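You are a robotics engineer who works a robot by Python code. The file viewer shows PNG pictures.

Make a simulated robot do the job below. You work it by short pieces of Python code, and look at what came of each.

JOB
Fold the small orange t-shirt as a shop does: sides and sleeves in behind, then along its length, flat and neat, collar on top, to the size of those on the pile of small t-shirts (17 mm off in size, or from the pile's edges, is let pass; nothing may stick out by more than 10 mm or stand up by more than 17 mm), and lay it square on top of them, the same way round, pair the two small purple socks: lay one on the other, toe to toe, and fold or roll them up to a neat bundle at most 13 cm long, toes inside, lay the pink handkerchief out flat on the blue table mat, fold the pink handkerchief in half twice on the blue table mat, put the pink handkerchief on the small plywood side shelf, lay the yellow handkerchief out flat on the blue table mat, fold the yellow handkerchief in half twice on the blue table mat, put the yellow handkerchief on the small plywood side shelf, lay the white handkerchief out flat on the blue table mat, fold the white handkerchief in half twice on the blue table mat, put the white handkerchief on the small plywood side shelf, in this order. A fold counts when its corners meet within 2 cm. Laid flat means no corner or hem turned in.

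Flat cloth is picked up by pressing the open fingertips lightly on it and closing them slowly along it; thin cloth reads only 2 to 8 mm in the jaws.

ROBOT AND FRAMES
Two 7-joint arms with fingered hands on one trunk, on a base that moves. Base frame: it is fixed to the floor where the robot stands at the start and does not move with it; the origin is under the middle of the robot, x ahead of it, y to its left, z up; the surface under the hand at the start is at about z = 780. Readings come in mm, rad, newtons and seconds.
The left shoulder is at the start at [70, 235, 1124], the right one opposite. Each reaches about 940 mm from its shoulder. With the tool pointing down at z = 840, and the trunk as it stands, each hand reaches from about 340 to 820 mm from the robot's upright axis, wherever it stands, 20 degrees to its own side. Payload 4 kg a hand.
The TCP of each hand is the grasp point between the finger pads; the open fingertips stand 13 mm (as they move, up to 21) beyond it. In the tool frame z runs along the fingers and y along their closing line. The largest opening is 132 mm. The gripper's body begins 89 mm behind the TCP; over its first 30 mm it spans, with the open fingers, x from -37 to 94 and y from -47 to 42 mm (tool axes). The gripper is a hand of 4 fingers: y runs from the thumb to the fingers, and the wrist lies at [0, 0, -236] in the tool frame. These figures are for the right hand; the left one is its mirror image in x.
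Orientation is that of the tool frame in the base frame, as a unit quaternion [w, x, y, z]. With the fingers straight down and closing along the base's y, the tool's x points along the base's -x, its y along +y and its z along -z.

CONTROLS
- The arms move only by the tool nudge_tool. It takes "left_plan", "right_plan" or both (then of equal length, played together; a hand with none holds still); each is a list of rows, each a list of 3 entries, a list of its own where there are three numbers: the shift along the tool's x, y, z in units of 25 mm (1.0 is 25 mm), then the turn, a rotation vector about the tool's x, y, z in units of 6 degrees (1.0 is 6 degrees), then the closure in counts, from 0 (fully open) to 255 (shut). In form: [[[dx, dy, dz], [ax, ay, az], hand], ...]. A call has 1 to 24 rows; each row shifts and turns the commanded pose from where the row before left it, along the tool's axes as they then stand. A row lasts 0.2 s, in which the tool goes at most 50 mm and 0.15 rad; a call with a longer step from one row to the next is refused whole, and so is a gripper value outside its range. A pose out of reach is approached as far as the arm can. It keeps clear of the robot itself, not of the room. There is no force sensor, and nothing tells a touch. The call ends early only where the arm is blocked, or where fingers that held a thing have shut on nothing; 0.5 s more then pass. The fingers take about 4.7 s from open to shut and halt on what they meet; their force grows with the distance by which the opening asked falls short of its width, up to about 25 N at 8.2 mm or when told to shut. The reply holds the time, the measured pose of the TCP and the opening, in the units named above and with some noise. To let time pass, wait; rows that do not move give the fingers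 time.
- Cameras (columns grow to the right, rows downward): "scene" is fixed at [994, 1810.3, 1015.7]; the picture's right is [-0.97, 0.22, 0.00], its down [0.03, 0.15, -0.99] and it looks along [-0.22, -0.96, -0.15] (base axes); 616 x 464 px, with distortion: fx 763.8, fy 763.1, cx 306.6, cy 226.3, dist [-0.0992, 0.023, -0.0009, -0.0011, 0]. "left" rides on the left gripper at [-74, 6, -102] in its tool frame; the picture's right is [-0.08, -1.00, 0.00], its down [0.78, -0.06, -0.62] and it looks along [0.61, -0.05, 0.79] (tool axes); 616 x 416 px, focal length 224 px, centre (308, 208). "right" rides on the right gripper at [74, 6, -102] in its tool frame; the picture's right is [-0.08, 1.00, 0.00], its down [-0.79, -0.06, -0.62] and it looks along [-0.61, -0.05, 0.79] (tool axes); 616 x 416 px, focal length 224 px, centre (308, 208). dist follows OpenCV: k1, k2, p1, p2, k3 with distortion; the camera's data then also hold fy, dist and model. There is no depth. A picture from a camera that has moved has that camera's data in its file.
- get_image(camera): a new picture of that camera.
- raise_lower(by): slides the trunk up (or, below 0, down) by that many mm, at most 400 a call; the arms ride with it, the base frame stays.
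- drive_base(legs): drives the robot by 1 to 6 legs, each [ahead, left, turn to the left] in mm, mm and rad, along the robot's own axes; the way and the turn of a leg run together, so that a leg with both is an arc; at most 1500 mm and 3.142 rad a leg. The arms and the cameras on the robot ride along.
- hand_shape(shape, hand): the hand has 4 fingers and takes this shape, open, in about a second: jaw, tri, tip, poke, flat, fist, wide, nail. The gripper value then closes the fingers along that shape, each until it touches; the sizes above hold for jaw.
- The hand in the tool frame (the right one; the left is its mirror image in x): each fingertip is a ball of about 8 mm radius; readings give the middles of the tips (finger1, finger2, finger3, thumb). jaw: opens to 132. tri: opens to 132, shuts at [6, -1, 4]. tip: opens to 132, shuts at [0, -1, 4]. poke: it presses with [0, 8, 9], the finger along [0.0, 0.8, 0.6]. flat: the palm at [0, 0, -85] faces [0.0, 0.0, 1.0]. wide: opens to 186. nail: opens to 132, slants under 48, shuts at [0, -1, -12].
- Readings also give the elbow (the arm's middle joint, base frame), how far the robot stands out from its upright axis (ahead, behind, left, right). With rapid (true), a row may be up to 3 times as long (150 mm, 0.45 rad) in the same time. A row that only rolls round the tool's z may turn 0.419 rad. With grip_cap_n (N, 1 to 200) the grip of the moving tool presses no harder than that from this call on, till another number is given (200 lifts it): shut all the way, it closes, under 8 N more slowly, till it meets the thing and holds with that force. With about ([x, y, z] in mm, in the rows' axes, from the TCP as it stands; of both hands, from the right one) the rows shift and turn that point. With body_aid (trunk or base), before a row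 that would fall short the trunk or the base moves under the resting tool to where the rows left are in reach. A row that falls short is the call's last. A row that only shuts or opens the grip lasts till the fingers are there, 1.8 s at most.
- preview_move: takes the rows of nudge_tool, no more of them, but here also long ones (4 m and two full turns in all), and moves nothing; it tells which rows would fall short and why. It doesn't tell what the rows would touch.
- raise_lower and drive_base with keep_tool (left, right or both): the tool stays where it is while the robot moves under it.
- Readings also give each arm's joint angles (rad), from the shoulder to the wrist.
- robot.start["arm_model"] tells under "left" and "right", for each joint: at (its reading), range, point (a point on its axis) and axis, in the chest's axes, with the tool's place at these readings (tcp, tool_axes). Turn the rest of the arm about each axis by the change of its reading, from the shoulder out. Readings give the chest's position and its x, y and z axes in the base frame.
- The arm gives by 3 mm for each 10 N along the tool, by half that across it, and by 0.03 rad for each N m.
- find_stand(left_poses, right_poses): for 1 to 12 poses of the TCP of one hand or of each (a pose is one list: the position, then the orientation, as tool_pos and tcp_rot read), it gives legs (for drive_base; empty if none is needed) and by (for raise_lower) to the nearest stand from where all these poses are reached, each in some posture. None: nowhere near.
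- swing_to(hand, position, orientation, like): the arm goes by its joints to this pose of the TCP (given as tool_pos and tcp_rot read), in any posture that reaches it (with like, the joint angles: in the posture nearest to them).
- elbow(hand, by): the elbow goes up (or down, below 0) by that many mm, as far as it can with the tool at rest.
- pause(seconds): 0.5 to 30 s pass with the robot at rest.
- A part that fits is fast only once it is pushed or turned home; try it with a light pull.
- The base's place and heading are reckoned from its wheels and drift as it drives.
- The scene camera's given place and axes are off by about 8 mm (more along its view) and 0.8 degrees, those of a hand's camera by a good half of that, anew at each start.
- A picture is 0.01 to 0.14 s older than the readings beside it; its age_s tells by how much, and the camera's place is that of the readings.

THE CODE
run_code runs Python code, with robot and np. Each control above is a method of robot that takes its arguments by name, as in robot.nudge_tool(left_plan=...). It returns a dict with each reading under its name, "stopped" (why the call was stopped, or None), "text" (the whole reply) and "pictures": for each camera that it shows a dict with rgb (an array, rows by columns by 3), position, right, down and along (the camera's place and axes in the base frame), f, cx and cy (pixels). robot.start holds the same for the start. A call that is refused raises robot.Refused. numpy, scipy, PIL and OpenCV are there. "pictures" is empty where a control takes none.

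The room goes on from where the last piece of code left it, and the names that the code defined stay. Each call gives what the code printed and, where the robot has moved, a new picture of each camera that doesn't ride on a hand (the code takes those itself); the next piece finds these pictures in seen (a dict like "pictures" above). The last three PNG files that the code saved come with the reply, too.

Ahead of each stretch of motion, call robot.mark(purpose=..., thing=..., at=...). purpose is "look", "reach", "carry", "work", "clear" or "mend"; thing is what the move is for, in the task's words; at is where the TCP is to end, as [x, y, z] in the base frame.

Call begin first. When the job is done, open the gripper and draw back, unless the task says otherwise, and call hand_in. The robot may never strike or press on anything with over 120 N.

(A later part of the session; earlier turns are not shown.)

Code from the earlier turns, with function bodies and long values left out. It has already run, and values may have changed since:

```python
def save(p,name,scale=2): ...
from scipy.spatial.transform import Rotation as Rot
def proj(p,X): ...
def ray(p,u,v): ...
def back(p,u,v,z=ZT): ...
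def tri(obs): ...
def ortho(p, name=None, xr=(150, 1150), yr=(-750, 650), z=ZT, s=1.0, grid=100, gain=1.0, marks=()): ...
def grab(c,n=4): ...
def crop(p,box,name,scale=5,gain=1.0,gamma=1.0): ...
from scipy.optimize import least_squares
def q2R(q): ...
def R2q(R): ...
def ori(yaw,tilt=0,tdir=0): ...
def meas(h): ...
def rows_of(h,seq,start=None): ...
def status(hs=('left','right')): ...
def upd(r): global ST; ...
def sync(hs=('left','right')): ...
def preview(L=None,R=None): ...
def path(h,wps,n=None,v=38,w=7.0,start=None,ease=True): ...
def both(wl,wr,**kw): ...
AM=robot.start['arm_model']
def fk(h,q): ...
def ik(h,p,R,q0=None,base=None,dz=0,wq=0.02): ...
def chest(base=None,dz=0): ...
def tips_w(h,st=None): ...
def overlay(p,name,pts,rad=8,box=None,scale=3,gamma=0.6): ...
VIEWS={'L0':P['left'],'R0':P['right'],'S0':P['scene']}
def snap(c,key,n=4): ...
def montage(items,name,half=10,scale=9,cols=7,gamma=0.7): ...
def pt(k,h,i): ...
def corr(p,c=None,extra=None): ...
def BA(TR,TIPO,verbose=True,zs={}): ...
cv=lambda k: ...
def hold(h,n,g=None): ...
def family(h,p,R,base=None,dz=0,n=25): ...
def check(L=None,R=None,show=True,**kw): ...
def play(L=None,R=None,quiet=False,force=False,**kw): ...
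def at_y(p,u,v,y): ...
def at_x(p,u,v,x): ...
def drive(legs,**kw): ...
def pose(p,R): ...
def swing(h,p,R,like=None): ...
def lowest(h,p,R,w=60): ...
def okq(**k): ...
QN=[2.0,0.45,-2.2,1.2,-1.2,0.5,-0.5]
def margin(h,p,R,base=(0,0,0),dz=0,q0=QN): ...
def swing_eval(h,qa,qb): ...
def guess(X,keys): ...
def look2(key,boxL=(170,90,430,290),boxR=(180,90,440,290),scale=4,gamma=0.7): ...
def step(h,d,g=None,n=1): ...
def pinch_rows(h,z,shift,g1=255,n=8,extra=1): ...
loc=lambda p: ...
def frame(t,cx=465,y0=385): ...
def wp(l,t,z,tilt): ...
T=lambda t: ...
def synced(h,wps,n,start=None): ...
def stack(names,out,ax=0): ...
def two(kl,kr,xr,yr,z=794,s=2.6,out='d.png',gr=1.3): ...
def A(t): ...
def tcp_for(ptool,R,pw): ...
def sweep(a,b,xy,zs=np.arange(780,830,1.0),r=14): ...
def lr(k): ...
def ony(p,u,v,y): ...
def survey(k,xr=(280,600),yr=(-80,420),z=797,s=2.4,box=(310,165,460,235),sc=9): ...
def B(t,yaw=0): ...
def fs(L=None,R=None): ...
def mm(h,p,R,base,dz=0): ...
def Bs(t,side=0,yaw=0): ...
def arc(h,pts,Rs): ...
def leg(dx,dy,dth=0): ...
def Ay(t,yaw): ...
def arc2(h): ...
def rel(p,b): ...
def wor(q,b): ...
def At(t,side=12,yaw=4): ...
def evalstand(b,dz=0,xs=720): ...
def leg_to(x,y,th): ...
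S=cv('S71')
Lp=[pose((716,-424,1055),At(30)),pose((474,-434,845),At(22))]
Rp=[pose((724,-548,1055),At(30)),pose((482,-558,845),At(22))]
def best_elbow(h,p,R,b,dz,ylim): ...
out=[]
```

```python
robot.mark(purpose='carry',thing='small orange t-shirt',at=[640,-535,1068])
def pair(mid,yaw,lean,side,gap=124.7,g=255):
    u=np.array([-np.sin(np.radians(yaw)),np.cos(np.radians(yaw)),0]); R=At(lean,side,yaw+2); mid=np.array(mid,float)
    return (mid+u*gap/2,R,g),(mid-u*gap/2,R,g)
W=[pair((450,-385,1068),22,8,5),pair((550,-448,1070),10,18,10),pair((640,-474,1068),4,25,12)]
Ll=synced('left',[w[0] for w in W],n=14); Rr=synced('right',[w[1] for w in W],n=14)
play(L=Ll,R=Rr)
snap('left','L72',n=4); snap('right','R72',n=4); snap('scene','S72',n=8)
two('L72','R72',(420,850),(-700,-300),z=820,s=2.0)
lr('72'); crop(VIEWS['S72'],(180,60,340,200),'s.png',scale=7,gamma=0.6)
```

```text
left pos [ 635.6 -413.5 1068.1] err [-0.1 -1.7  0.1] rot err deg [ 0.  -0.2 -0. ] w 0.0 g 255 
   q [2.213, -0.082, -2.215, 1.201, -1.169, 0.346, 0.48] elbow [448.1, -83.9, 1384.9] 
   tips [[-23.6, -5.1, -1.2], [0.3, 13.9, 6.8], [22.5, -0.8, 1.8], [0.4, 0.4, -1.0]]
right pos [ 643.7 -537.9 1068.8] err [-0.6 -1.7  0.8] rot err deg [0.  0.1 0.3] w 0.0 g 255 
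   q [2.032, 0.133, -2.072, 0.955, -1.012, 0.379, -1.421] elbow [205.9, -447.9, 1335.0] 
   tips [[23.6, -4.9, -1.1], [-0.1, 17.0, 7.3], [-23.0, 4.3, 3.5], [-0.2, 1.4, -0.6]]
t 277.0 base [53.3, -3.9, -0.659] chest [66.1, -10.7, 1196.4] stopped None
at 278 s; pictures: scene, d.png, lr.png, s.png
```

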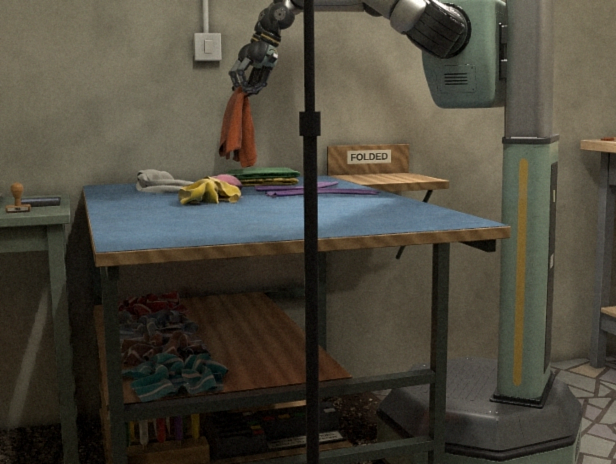

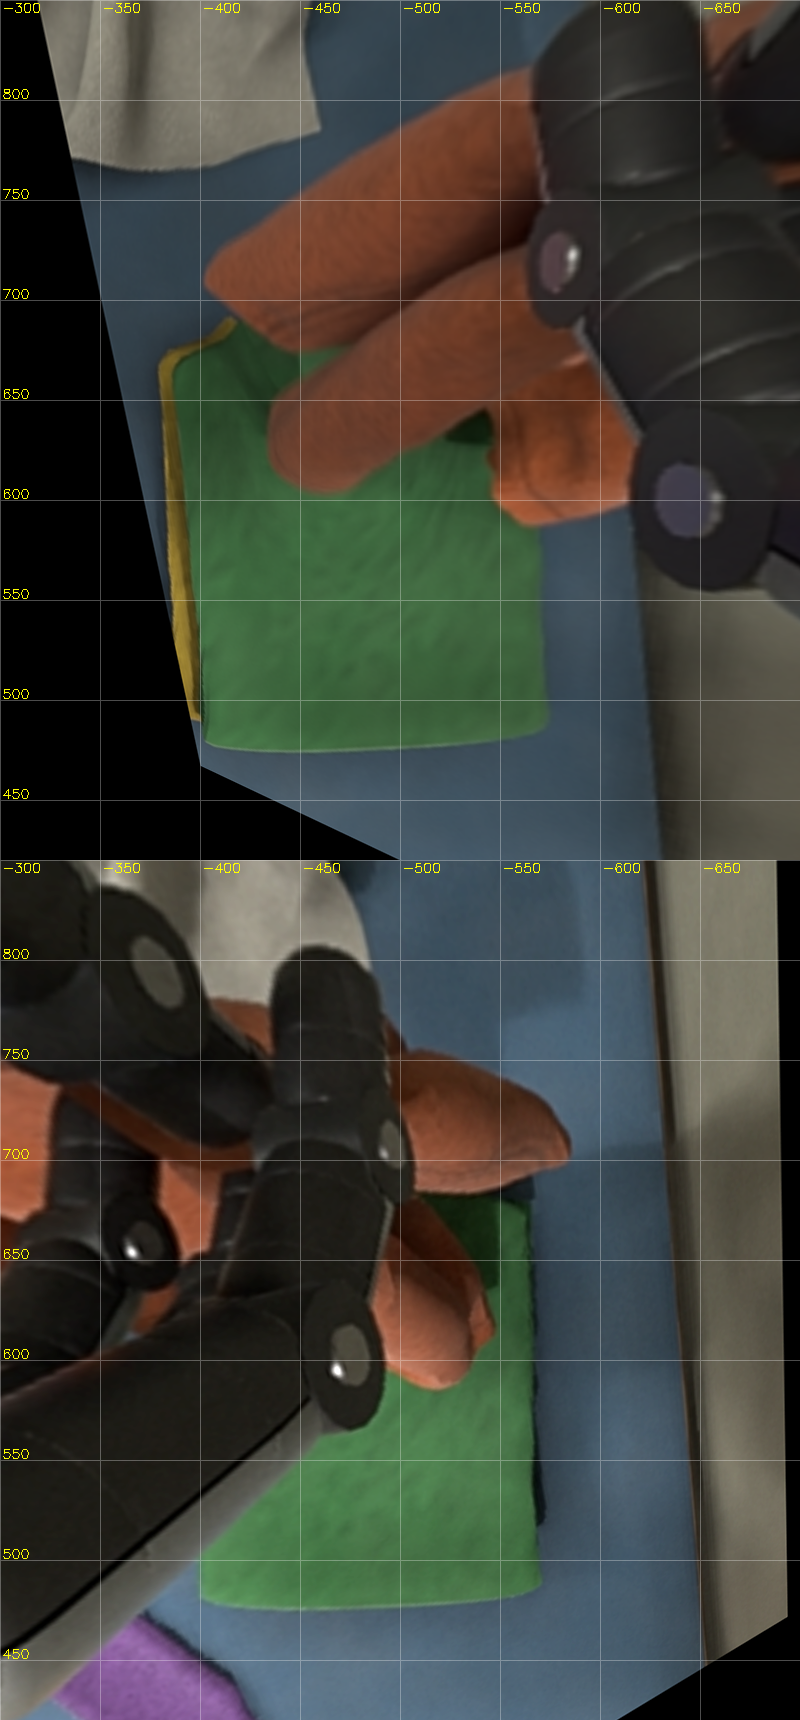

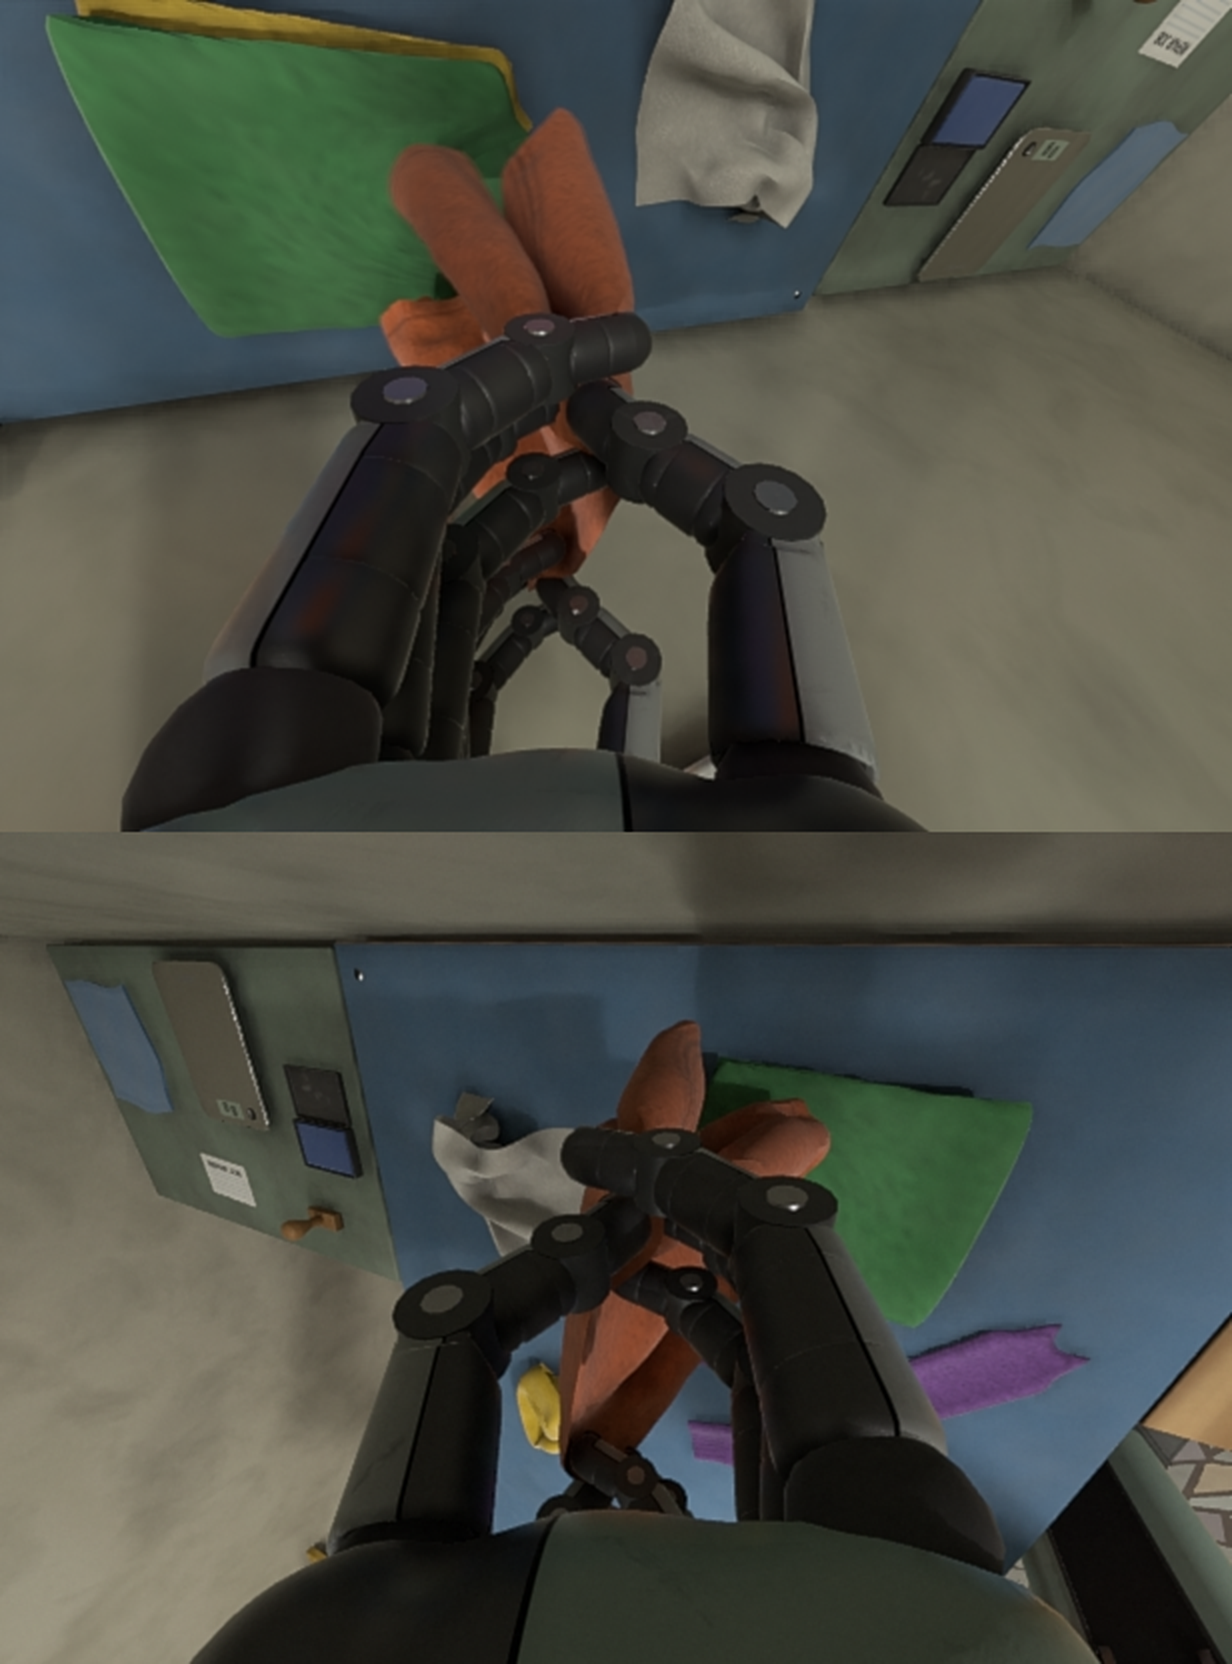

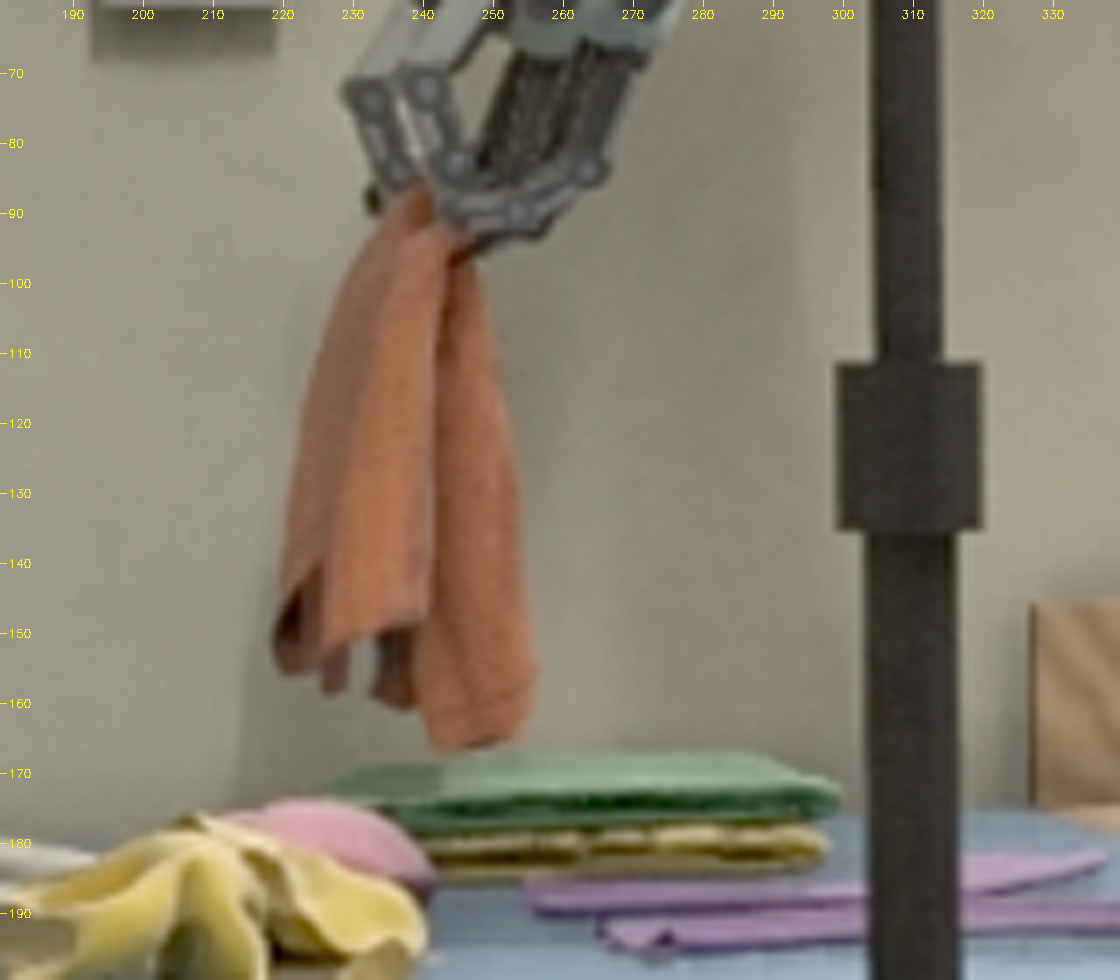

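```python
robot.mark(purpose='carry',thing='small orange t-shirt (lay on the pile)',at=[600,-539,1015])
W=[pair((695,-470,1066),4.5,29,12),pair((714,-469,1046),4.5,31,12),pair((708,-469,1031),4.5,31,12),pair((655,-473,1030),4.5,30,12),pair((595,-477,1014),4.5,28,12)]
Ll=synced('left',[w[0] for w in W],n=14); Rr=synced('right',[w[1] for w in W],n=14)
for r in Rr: print(r[0])
play(L=Ll,R=Rr)
snap('left','L73',n=4); snap('right','R73',n=4); snap('scene','S73',n=8)
two('L73','R73',(420,800),(-680,-320),z=825,s=2.2)
lr('73'); crop(VIEWS['S73'],(190,80,330,195),'s.png',scale=8,gamma=0.6)
```

```text
[ 657.1 -535.2 1068.5]
[ 680.9 -533.5 1068.7]
[ 699.7 -532.2 1066. ]
[ 711.1 -531.5 1059.5]
[ 717.  -531.3 1050.7]
[ 720.2 -531.  1041.9]
[ 720.3 -530.8 1035. ]
[ 713.3 -531.1 1031.1]
[ 696.5 -532.4 1030.5]
[ 673.4 -534.2 1030.8]
[ 648.6 -536.  1028.4]
[ 624.6 -537.6 1022.4]
[ 608.1 -538.6 1016.9]
[ 599.9 -539.2 1014. ]
left hand would fall short: row 4 (row 4: the arm would meet the other arm; short by 9.0 mm and 0.017 rad; another posture of the arm reaches the last pose; with body_aid the robot looks for a place from which the rows are in reach)
Traceback (most recent call last):
  File "code130", line 5, in <module>
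    play(L=Ll,R=Rr)
    ~~~~^^^^^^^^^^^
  File "code12", line 16, in play
    raise RuntimeError('not run: preview fails at chunk %d'%i)
RuntimeError: not run: preview fails at chunk 0
at 278 s; pictures: scene
```

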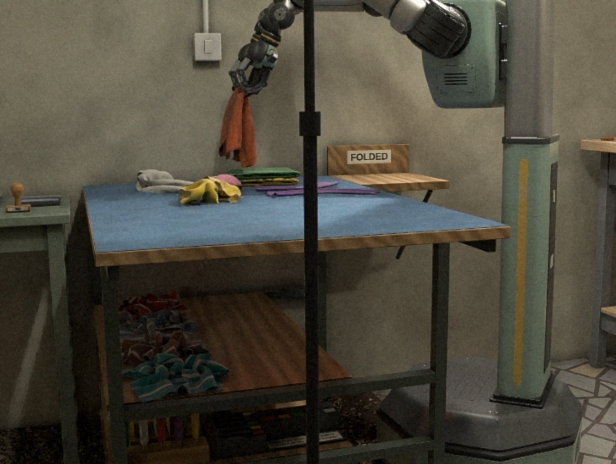

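```python
def pair(mid,yaw,lean,side,gap=124.7,g=255,dl=5):
    u=np.array([-np.sin(np.radians(yaw)),np.cos(np.radians(yaw)),0]); mid=np.array(mid,float)
    return (mid+u*gap/2,At(lean,side+dl,yaw+2),g),(mid-u*gap/2,At(lean,side,yaw+2),g)
for dl in (3,5,8):
    W=[pair((695,-470,1066),4.5,29,12,dl=dl),pair((714,-469,1046),4.5,31,12,dl=dl),pair((708,-469,1031),4.5,31,12,dl=dl),pair((655,-473,1030),4.5,30,12,dl=dl),pair((595,-477,1014),4.5,28,12,dl=dl)]
    Ll=synced('left',[w[0] for w in W],n=14); Rr=synced('right',[w[1] for w in W],n=14)
    W2=[pair((535,-481,975),4.5,27,12,dl=dl),pair((490,-484,915),4.5,26,12,dl=dl),pair((468,-486,846),4.5,25,12,dl=dl)]
    L2=synced('left',[w[0] for w in W2],n=10,start=Ll[-1]); R2=synced('right',[w[1] for w in W2],n=10,start=Rr[-1])
    print(dl,check(L=Ll+L2,R=Rr+R2,show=False))
```

```text
3 True
5 True
8 True
at 278 s; pictures: scene
```

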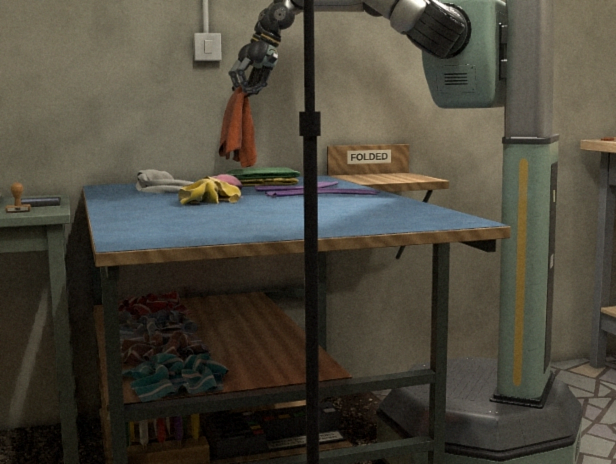

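```python
robot.mark(purpose='carry',thing='small orange t-shirt (lay on the pile)',at=[600,-539,1015])
W=[pair((695,-470,1066),4.5,29,12),pair((714,-469,1046),4.5,31,12),pair((708,-469,1031),4.5,31,12),pair((655,-473,1029),4.5,30,12),pair((595,-477,1011),4.5,28,12)]
Ll=synced('left',[w[0] for w in W],n=14); Rr=synced('right',[w[1] for w in W],n=14)
play(L=Ll,R=Rr)
snap('left','L73',n=4); snap('right','R73',n=4); snap('scene','S73',n=8)
two('L73','R73',(420,800),(-680,-320),z=825,s=2.2)
lr('73'); crop(VIEWS['S73'],(190,80,330,195),'s.png',scale=8,gamma=0.6)
```

```text
left pos [ 590.5 -416.2 1010.9] err [ 0.4 -1.4 -0.1] rot err deg [ 0.1 -0.1 -0.1] w 0.0 g 255 
   q [2.126, -0.047, -2.105, 1.429, -1.189, 0.058, 0.717] elbow [466.0, -84.9, 1363.0] 
   tips [[-23.6, -5.1, -1.2], [0.3, 13.9, 6.8], [22.5, -0.8, 1.8], [0.4, 0.4, -1.0]]
right pos [ 599.5 -540.8 1011.1] err [-0.4 -1.6  0.1] rot err deg [ 0.2 -0.3  0.1] w 0.0 g 255 
   q [1.969, 0.38, -1.998, 1.326, -0.922, 0.129, -1.361] elbow [149.1, -510.9, 1312.1] 
   tips [[23.6, -4.9, -1.1], [-0.1, 17.0, 7.3], [-23.0, 4.3, 3.5], [-0.1, 1.9, -0.5]]
t 281.5 base [53.3, -3.9, -0.659] chest [66.1, -10.7, 1196.7] stopped None
at 282 s; pictures: scene, d.png, lr.png, s.png
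```

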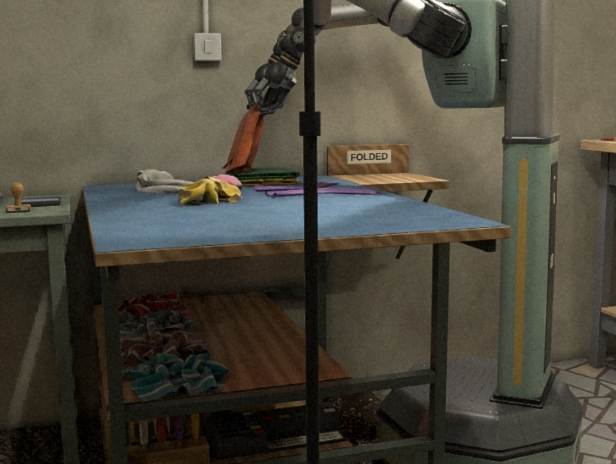

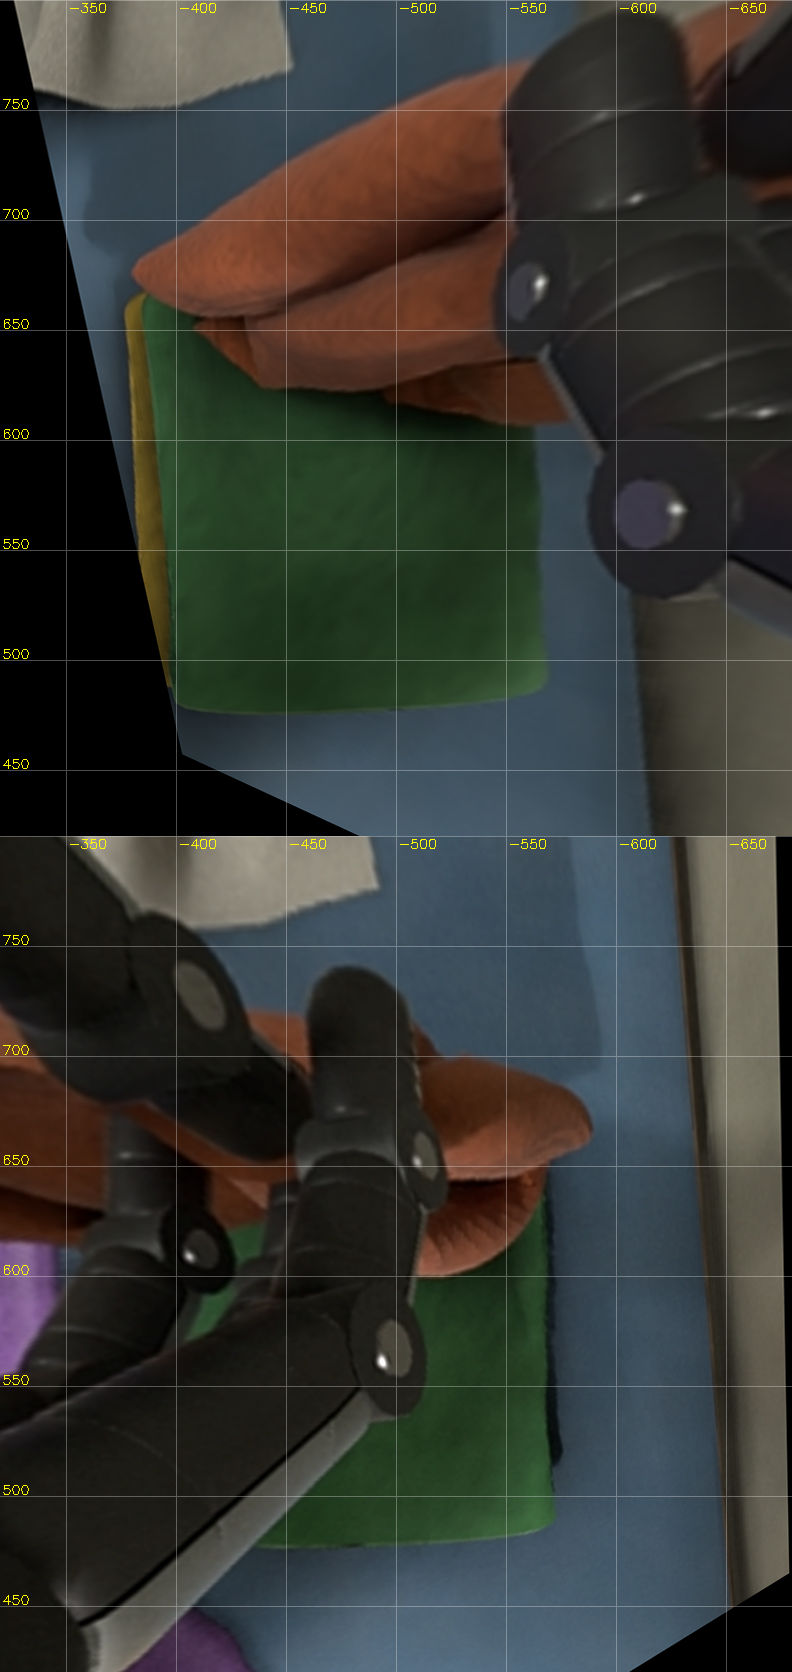

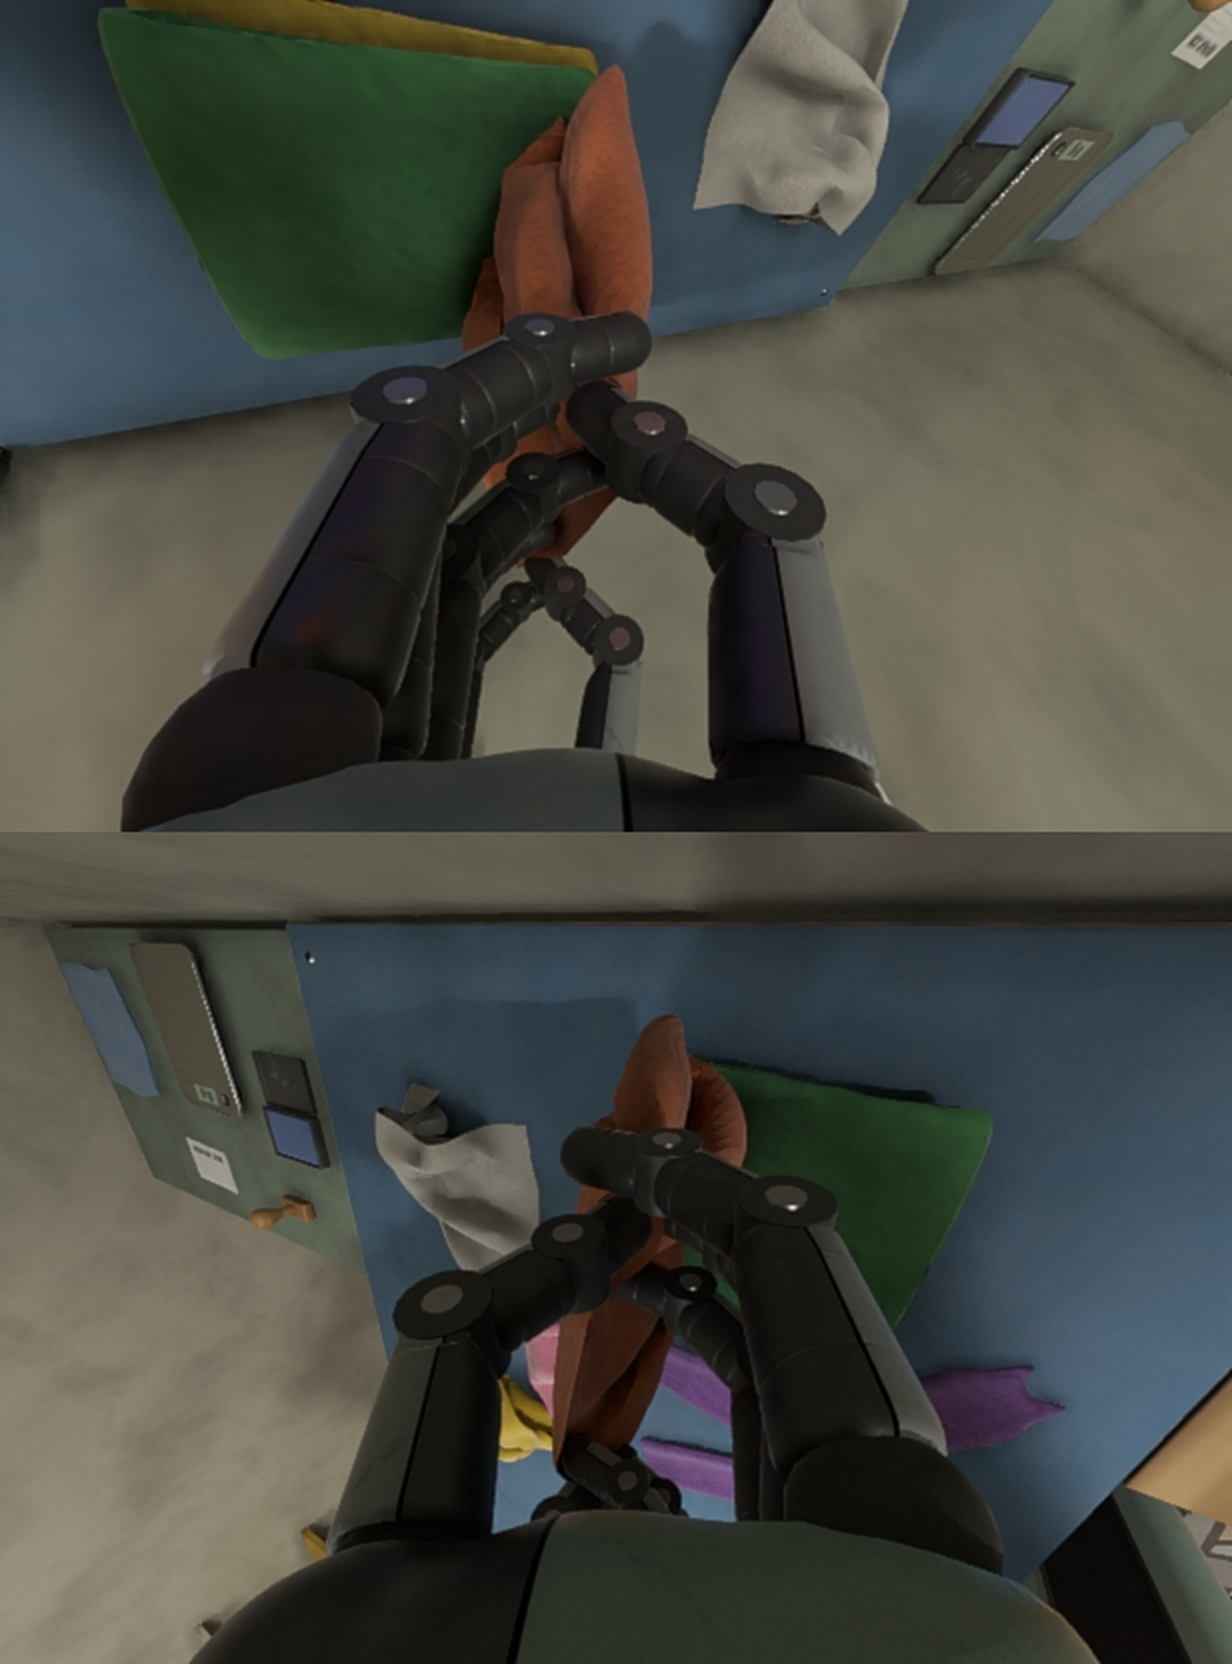

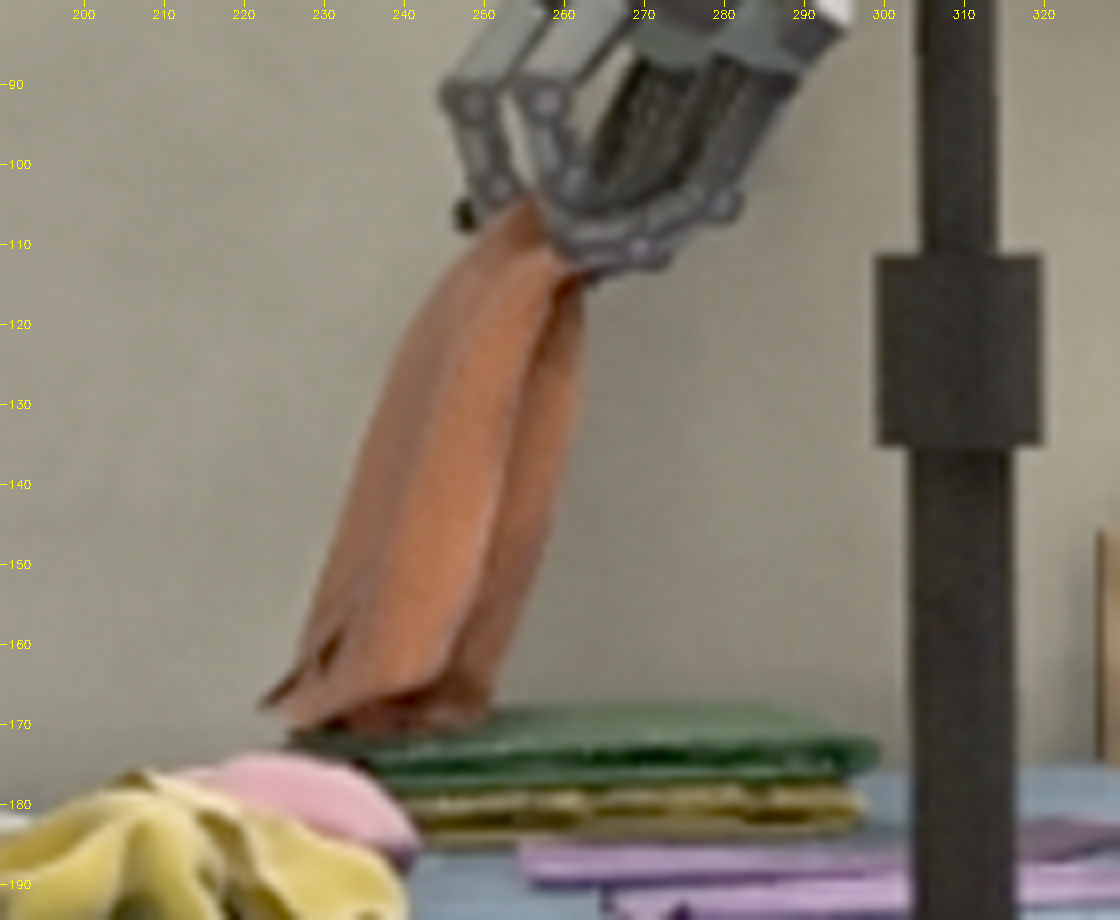

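```python
robot.mark(purpose='carry',thing='small orange t-shirt (lay on the pile)',at=[478,-548,890])
W2=[pair((548,-480,990),4.5,28,12),pair((500,-483,947),4.5,30,12),pair((470,-485,890),4.5,33,12)]
play(L=synced('left',[w[0] for w in W2],n=8),R=synced('right',[w[1] for w in W2],n=8))
snap('left','L74',n=4); snap('right','R74',n=4); snap('scene','S74',n=8)
two('L74','R74',(420,760),(-660,-320),z=835,s=2.4)
lr('74'); crop(VIEWS['S74'],(200,110,340,195),'s.png',scale=8,gamma=0.6)
```

```text
left pos [ 465.1 -423.8  890.3] err [-0.  -1.   0.3] rot err deg [ 0.1 -0.1  0. ] w 0.0 g 255 
   q [1.941, -0.353, -2.136, 1.471, -1.278, -0.127, 1.098] elbow [402.9, -164.8, 1293.9] 
   tips [[-23.6, -5.1, -1.2], [0.3, 13.9, 6.8], [22.5, -0.8, 1.8], [0.4, 0.4, -1.0]]
right pos [ 474.2 -549.   890.3] err [-0.7 -1.8  0.3] rot err deg [0.  0.1 0.1] w 0.0 g 255 
   q [1.822, 0.791, -2.072, 1.813, -0.684, -0.216, -1.445] elbow [31.0, -577.1, 1246.2] 
   tips [[23.6, -4.9, -1.1], [-0.1, 17.0, 7.3], [-22.3, 1.9, 3.3], [-0.1, 1.9, -0.5]]
t 284.6 base [53.3, -3.9, -0.659] chest [64.6, -11.0, 1197.2] stopped None
at 285 s; pictures: scene, d.png, lr.png, s.png
```

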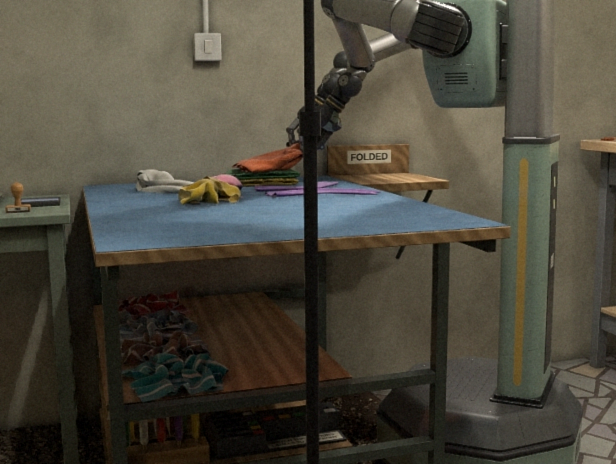

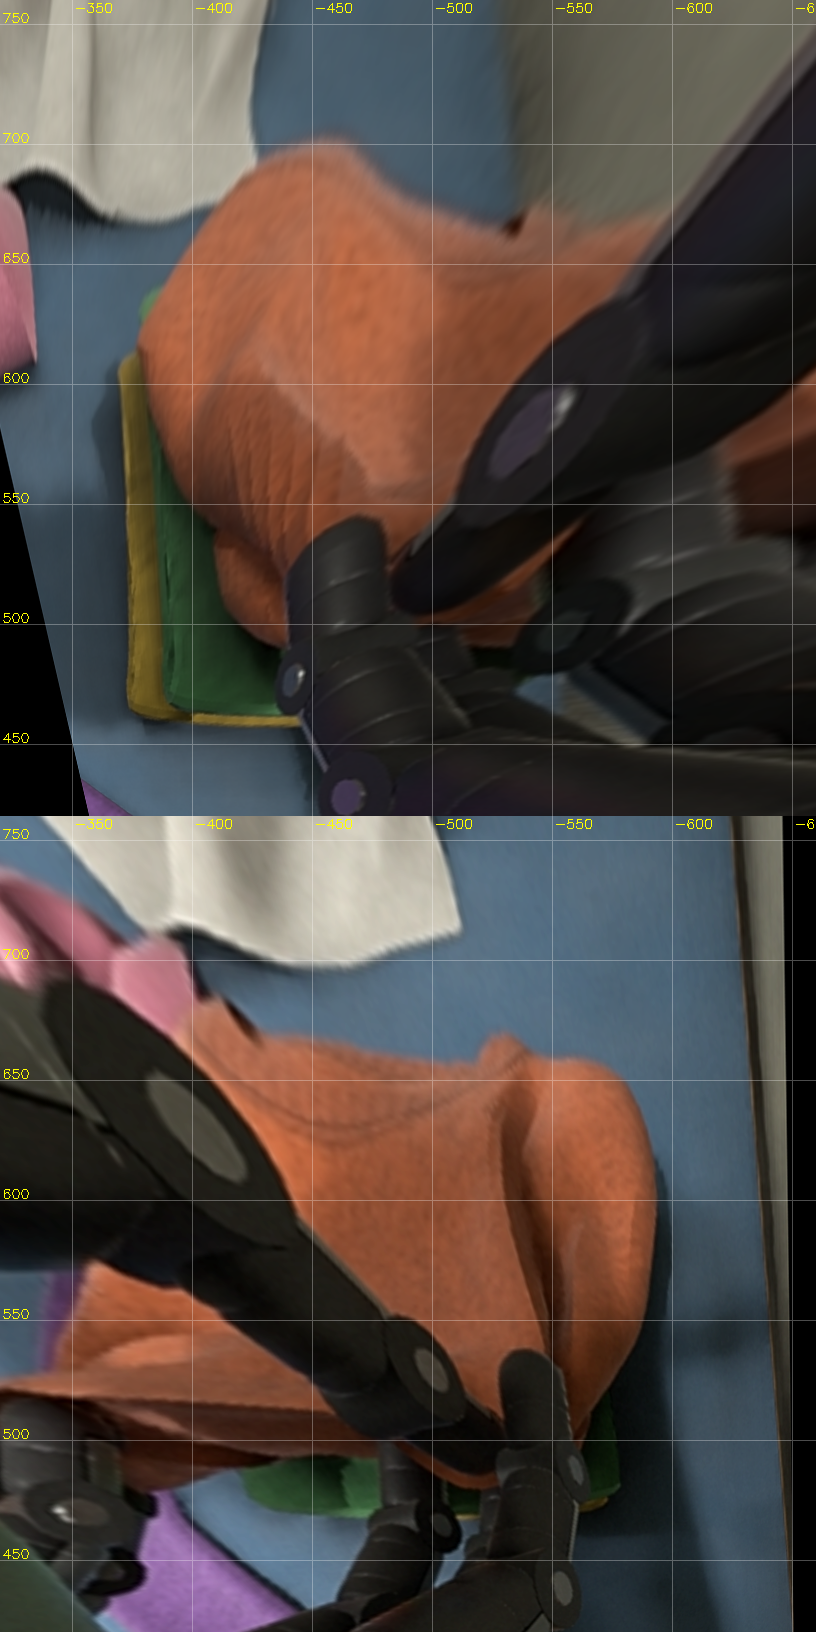

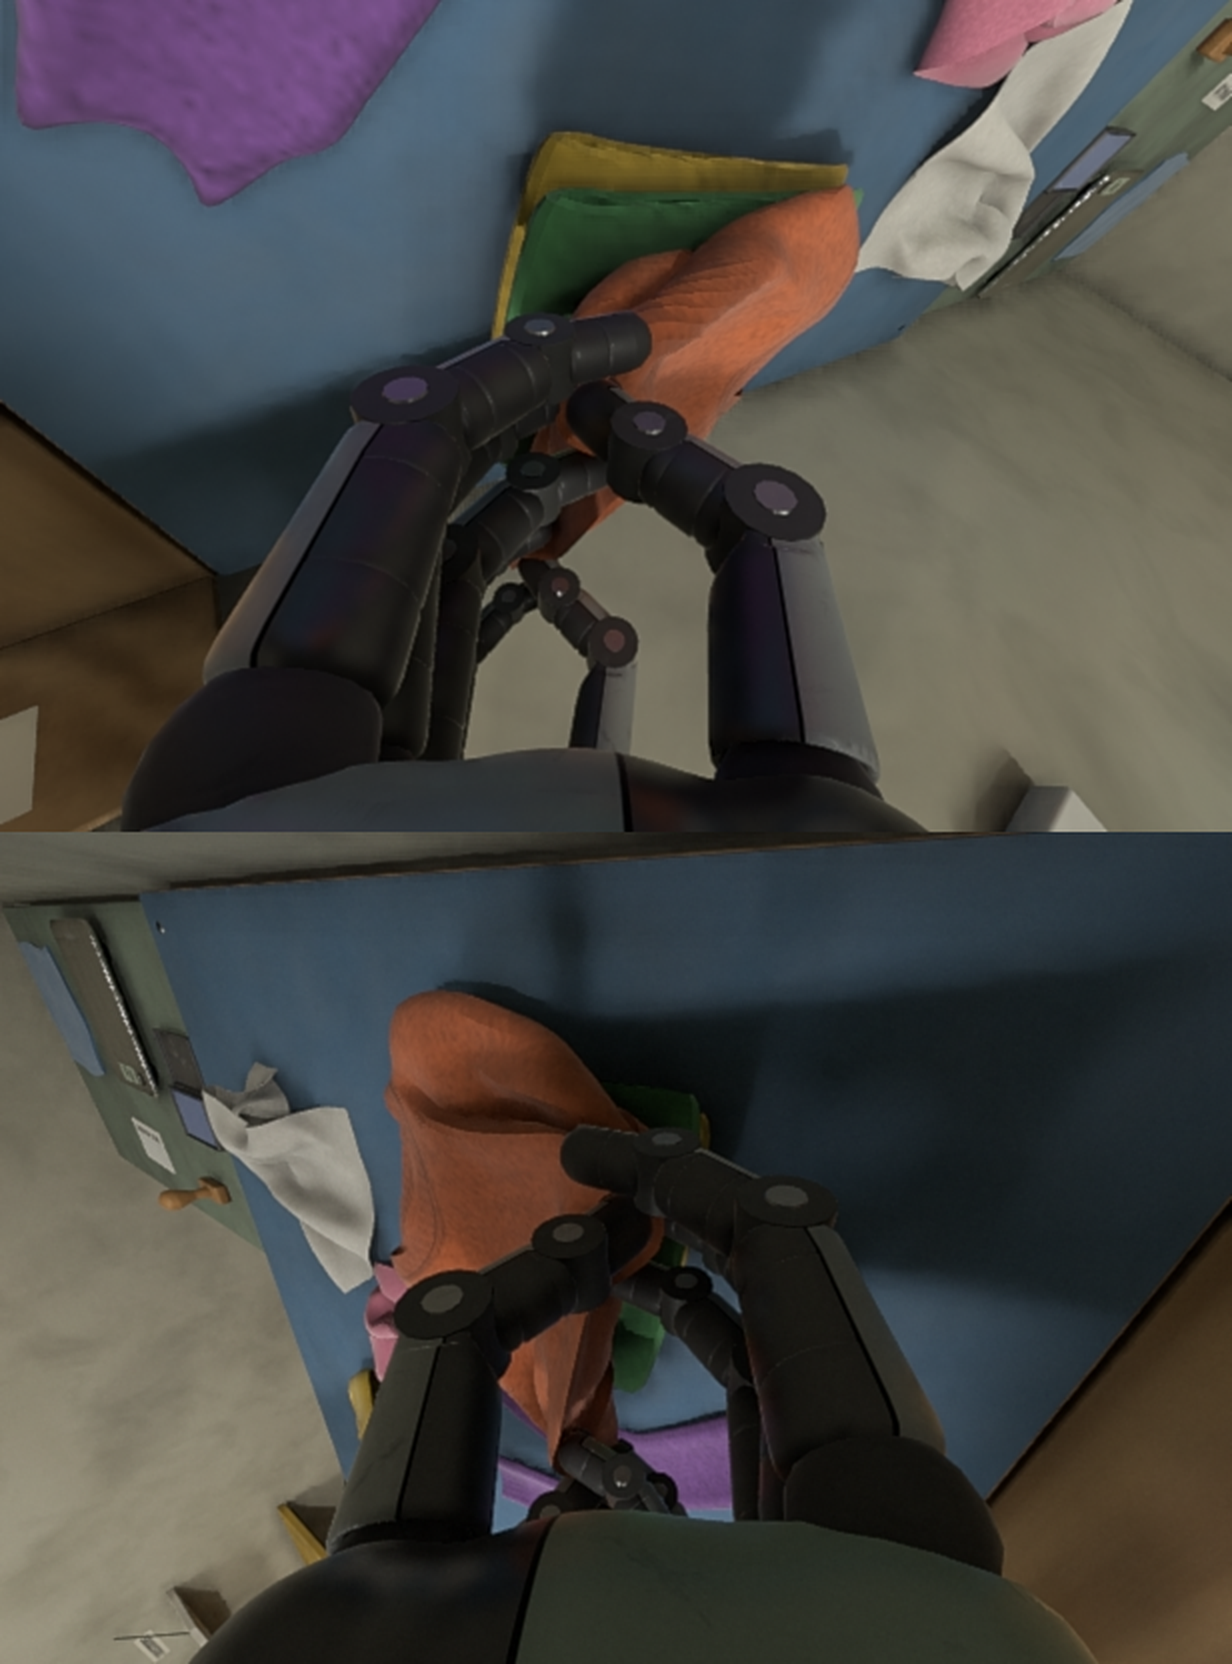

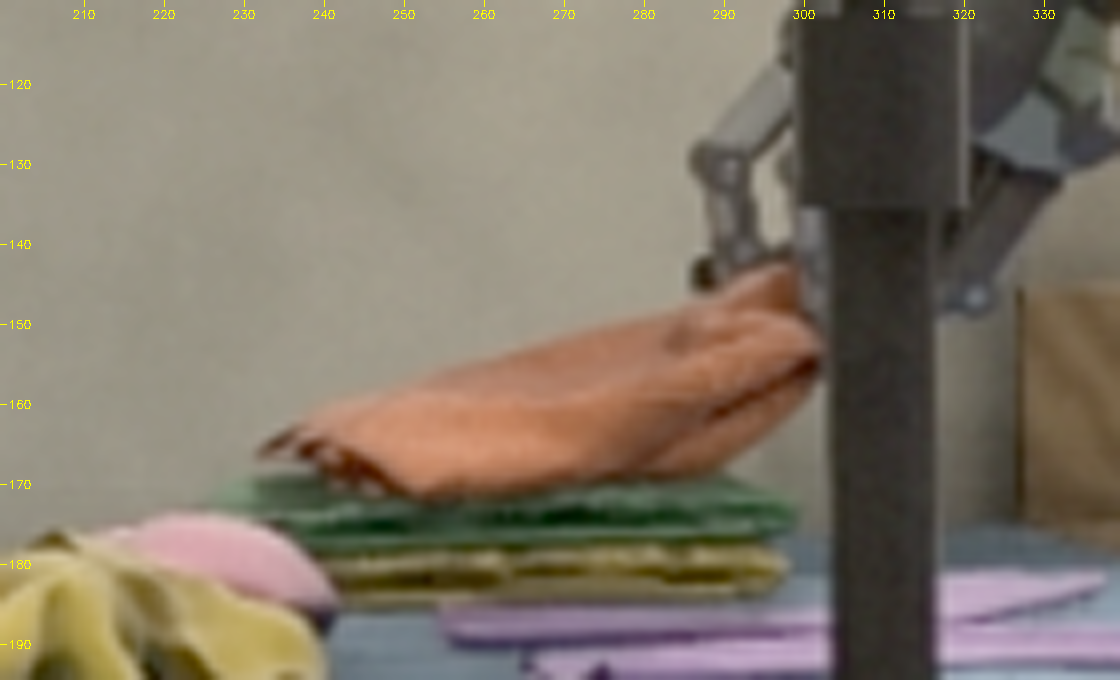

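```python
robot.mark(purpose='carry',thing='small orange t-shirt (lay on the pile)',at=[491,-546,848])
W2=[pair((474,-485,862),4.5,35,12),pair((486,-484,848),4.0,35,12)]
play(L=synced('left',[w[0] for w in W2],n=5),R=synced('right',[w[1] for w in W2],n=5))
snap('left','L75',n=4); snap('right','R75',n=4); snap('scene','S75',n=8)
two('L75','R75',(420,760),(-660,-320),z=835,s=2.4)
lr('75'); crop(VIEWS['S75'],(200,110,340,195),'s.png',scale=8,gamma=0.6)
```

```text
left pos [ 480.3 -422.5  848.4] err [-1.4 -0.7  0.4] rot err deg [-0.1  0.1  0.2] w 0.0 g 255 
   q [1.82, -0.358, -2.185, 1.4, -1.279, -0.227, 1.068] elbow [410.0, -172.0, 1254.9] 
   tips [[-23.6, -5.1, -1.2], [0.3, 13.9, 6.8], [22.5, -0.8, 1.8], [0.4, 0.4, -1.0]]
right pos [ 487.4 -549.4  851. ] err [-2.9 -3.2  3. ] rot err deg [-0.1 -0.1  0.1] w 0.0 g 255 
   q [1.721, 0.761, -2.084, 1.749, -0.565, -0.257, -1.501] elbow [44.0, -576.9, 1219.1] 
   tips [[23.6, -4.9, -1.1], [-0.1, 17.0, 7.3], [-22.3, 1.9, 3.3], [-0.1, 1.9, -0.5]]
t 286.1 base [53.1, -4.0, -0.66] chest [63.0, -10.3, 1195.9] stopped None
at 286 s; pictures: scene, d.png, lr.png, s.png
```

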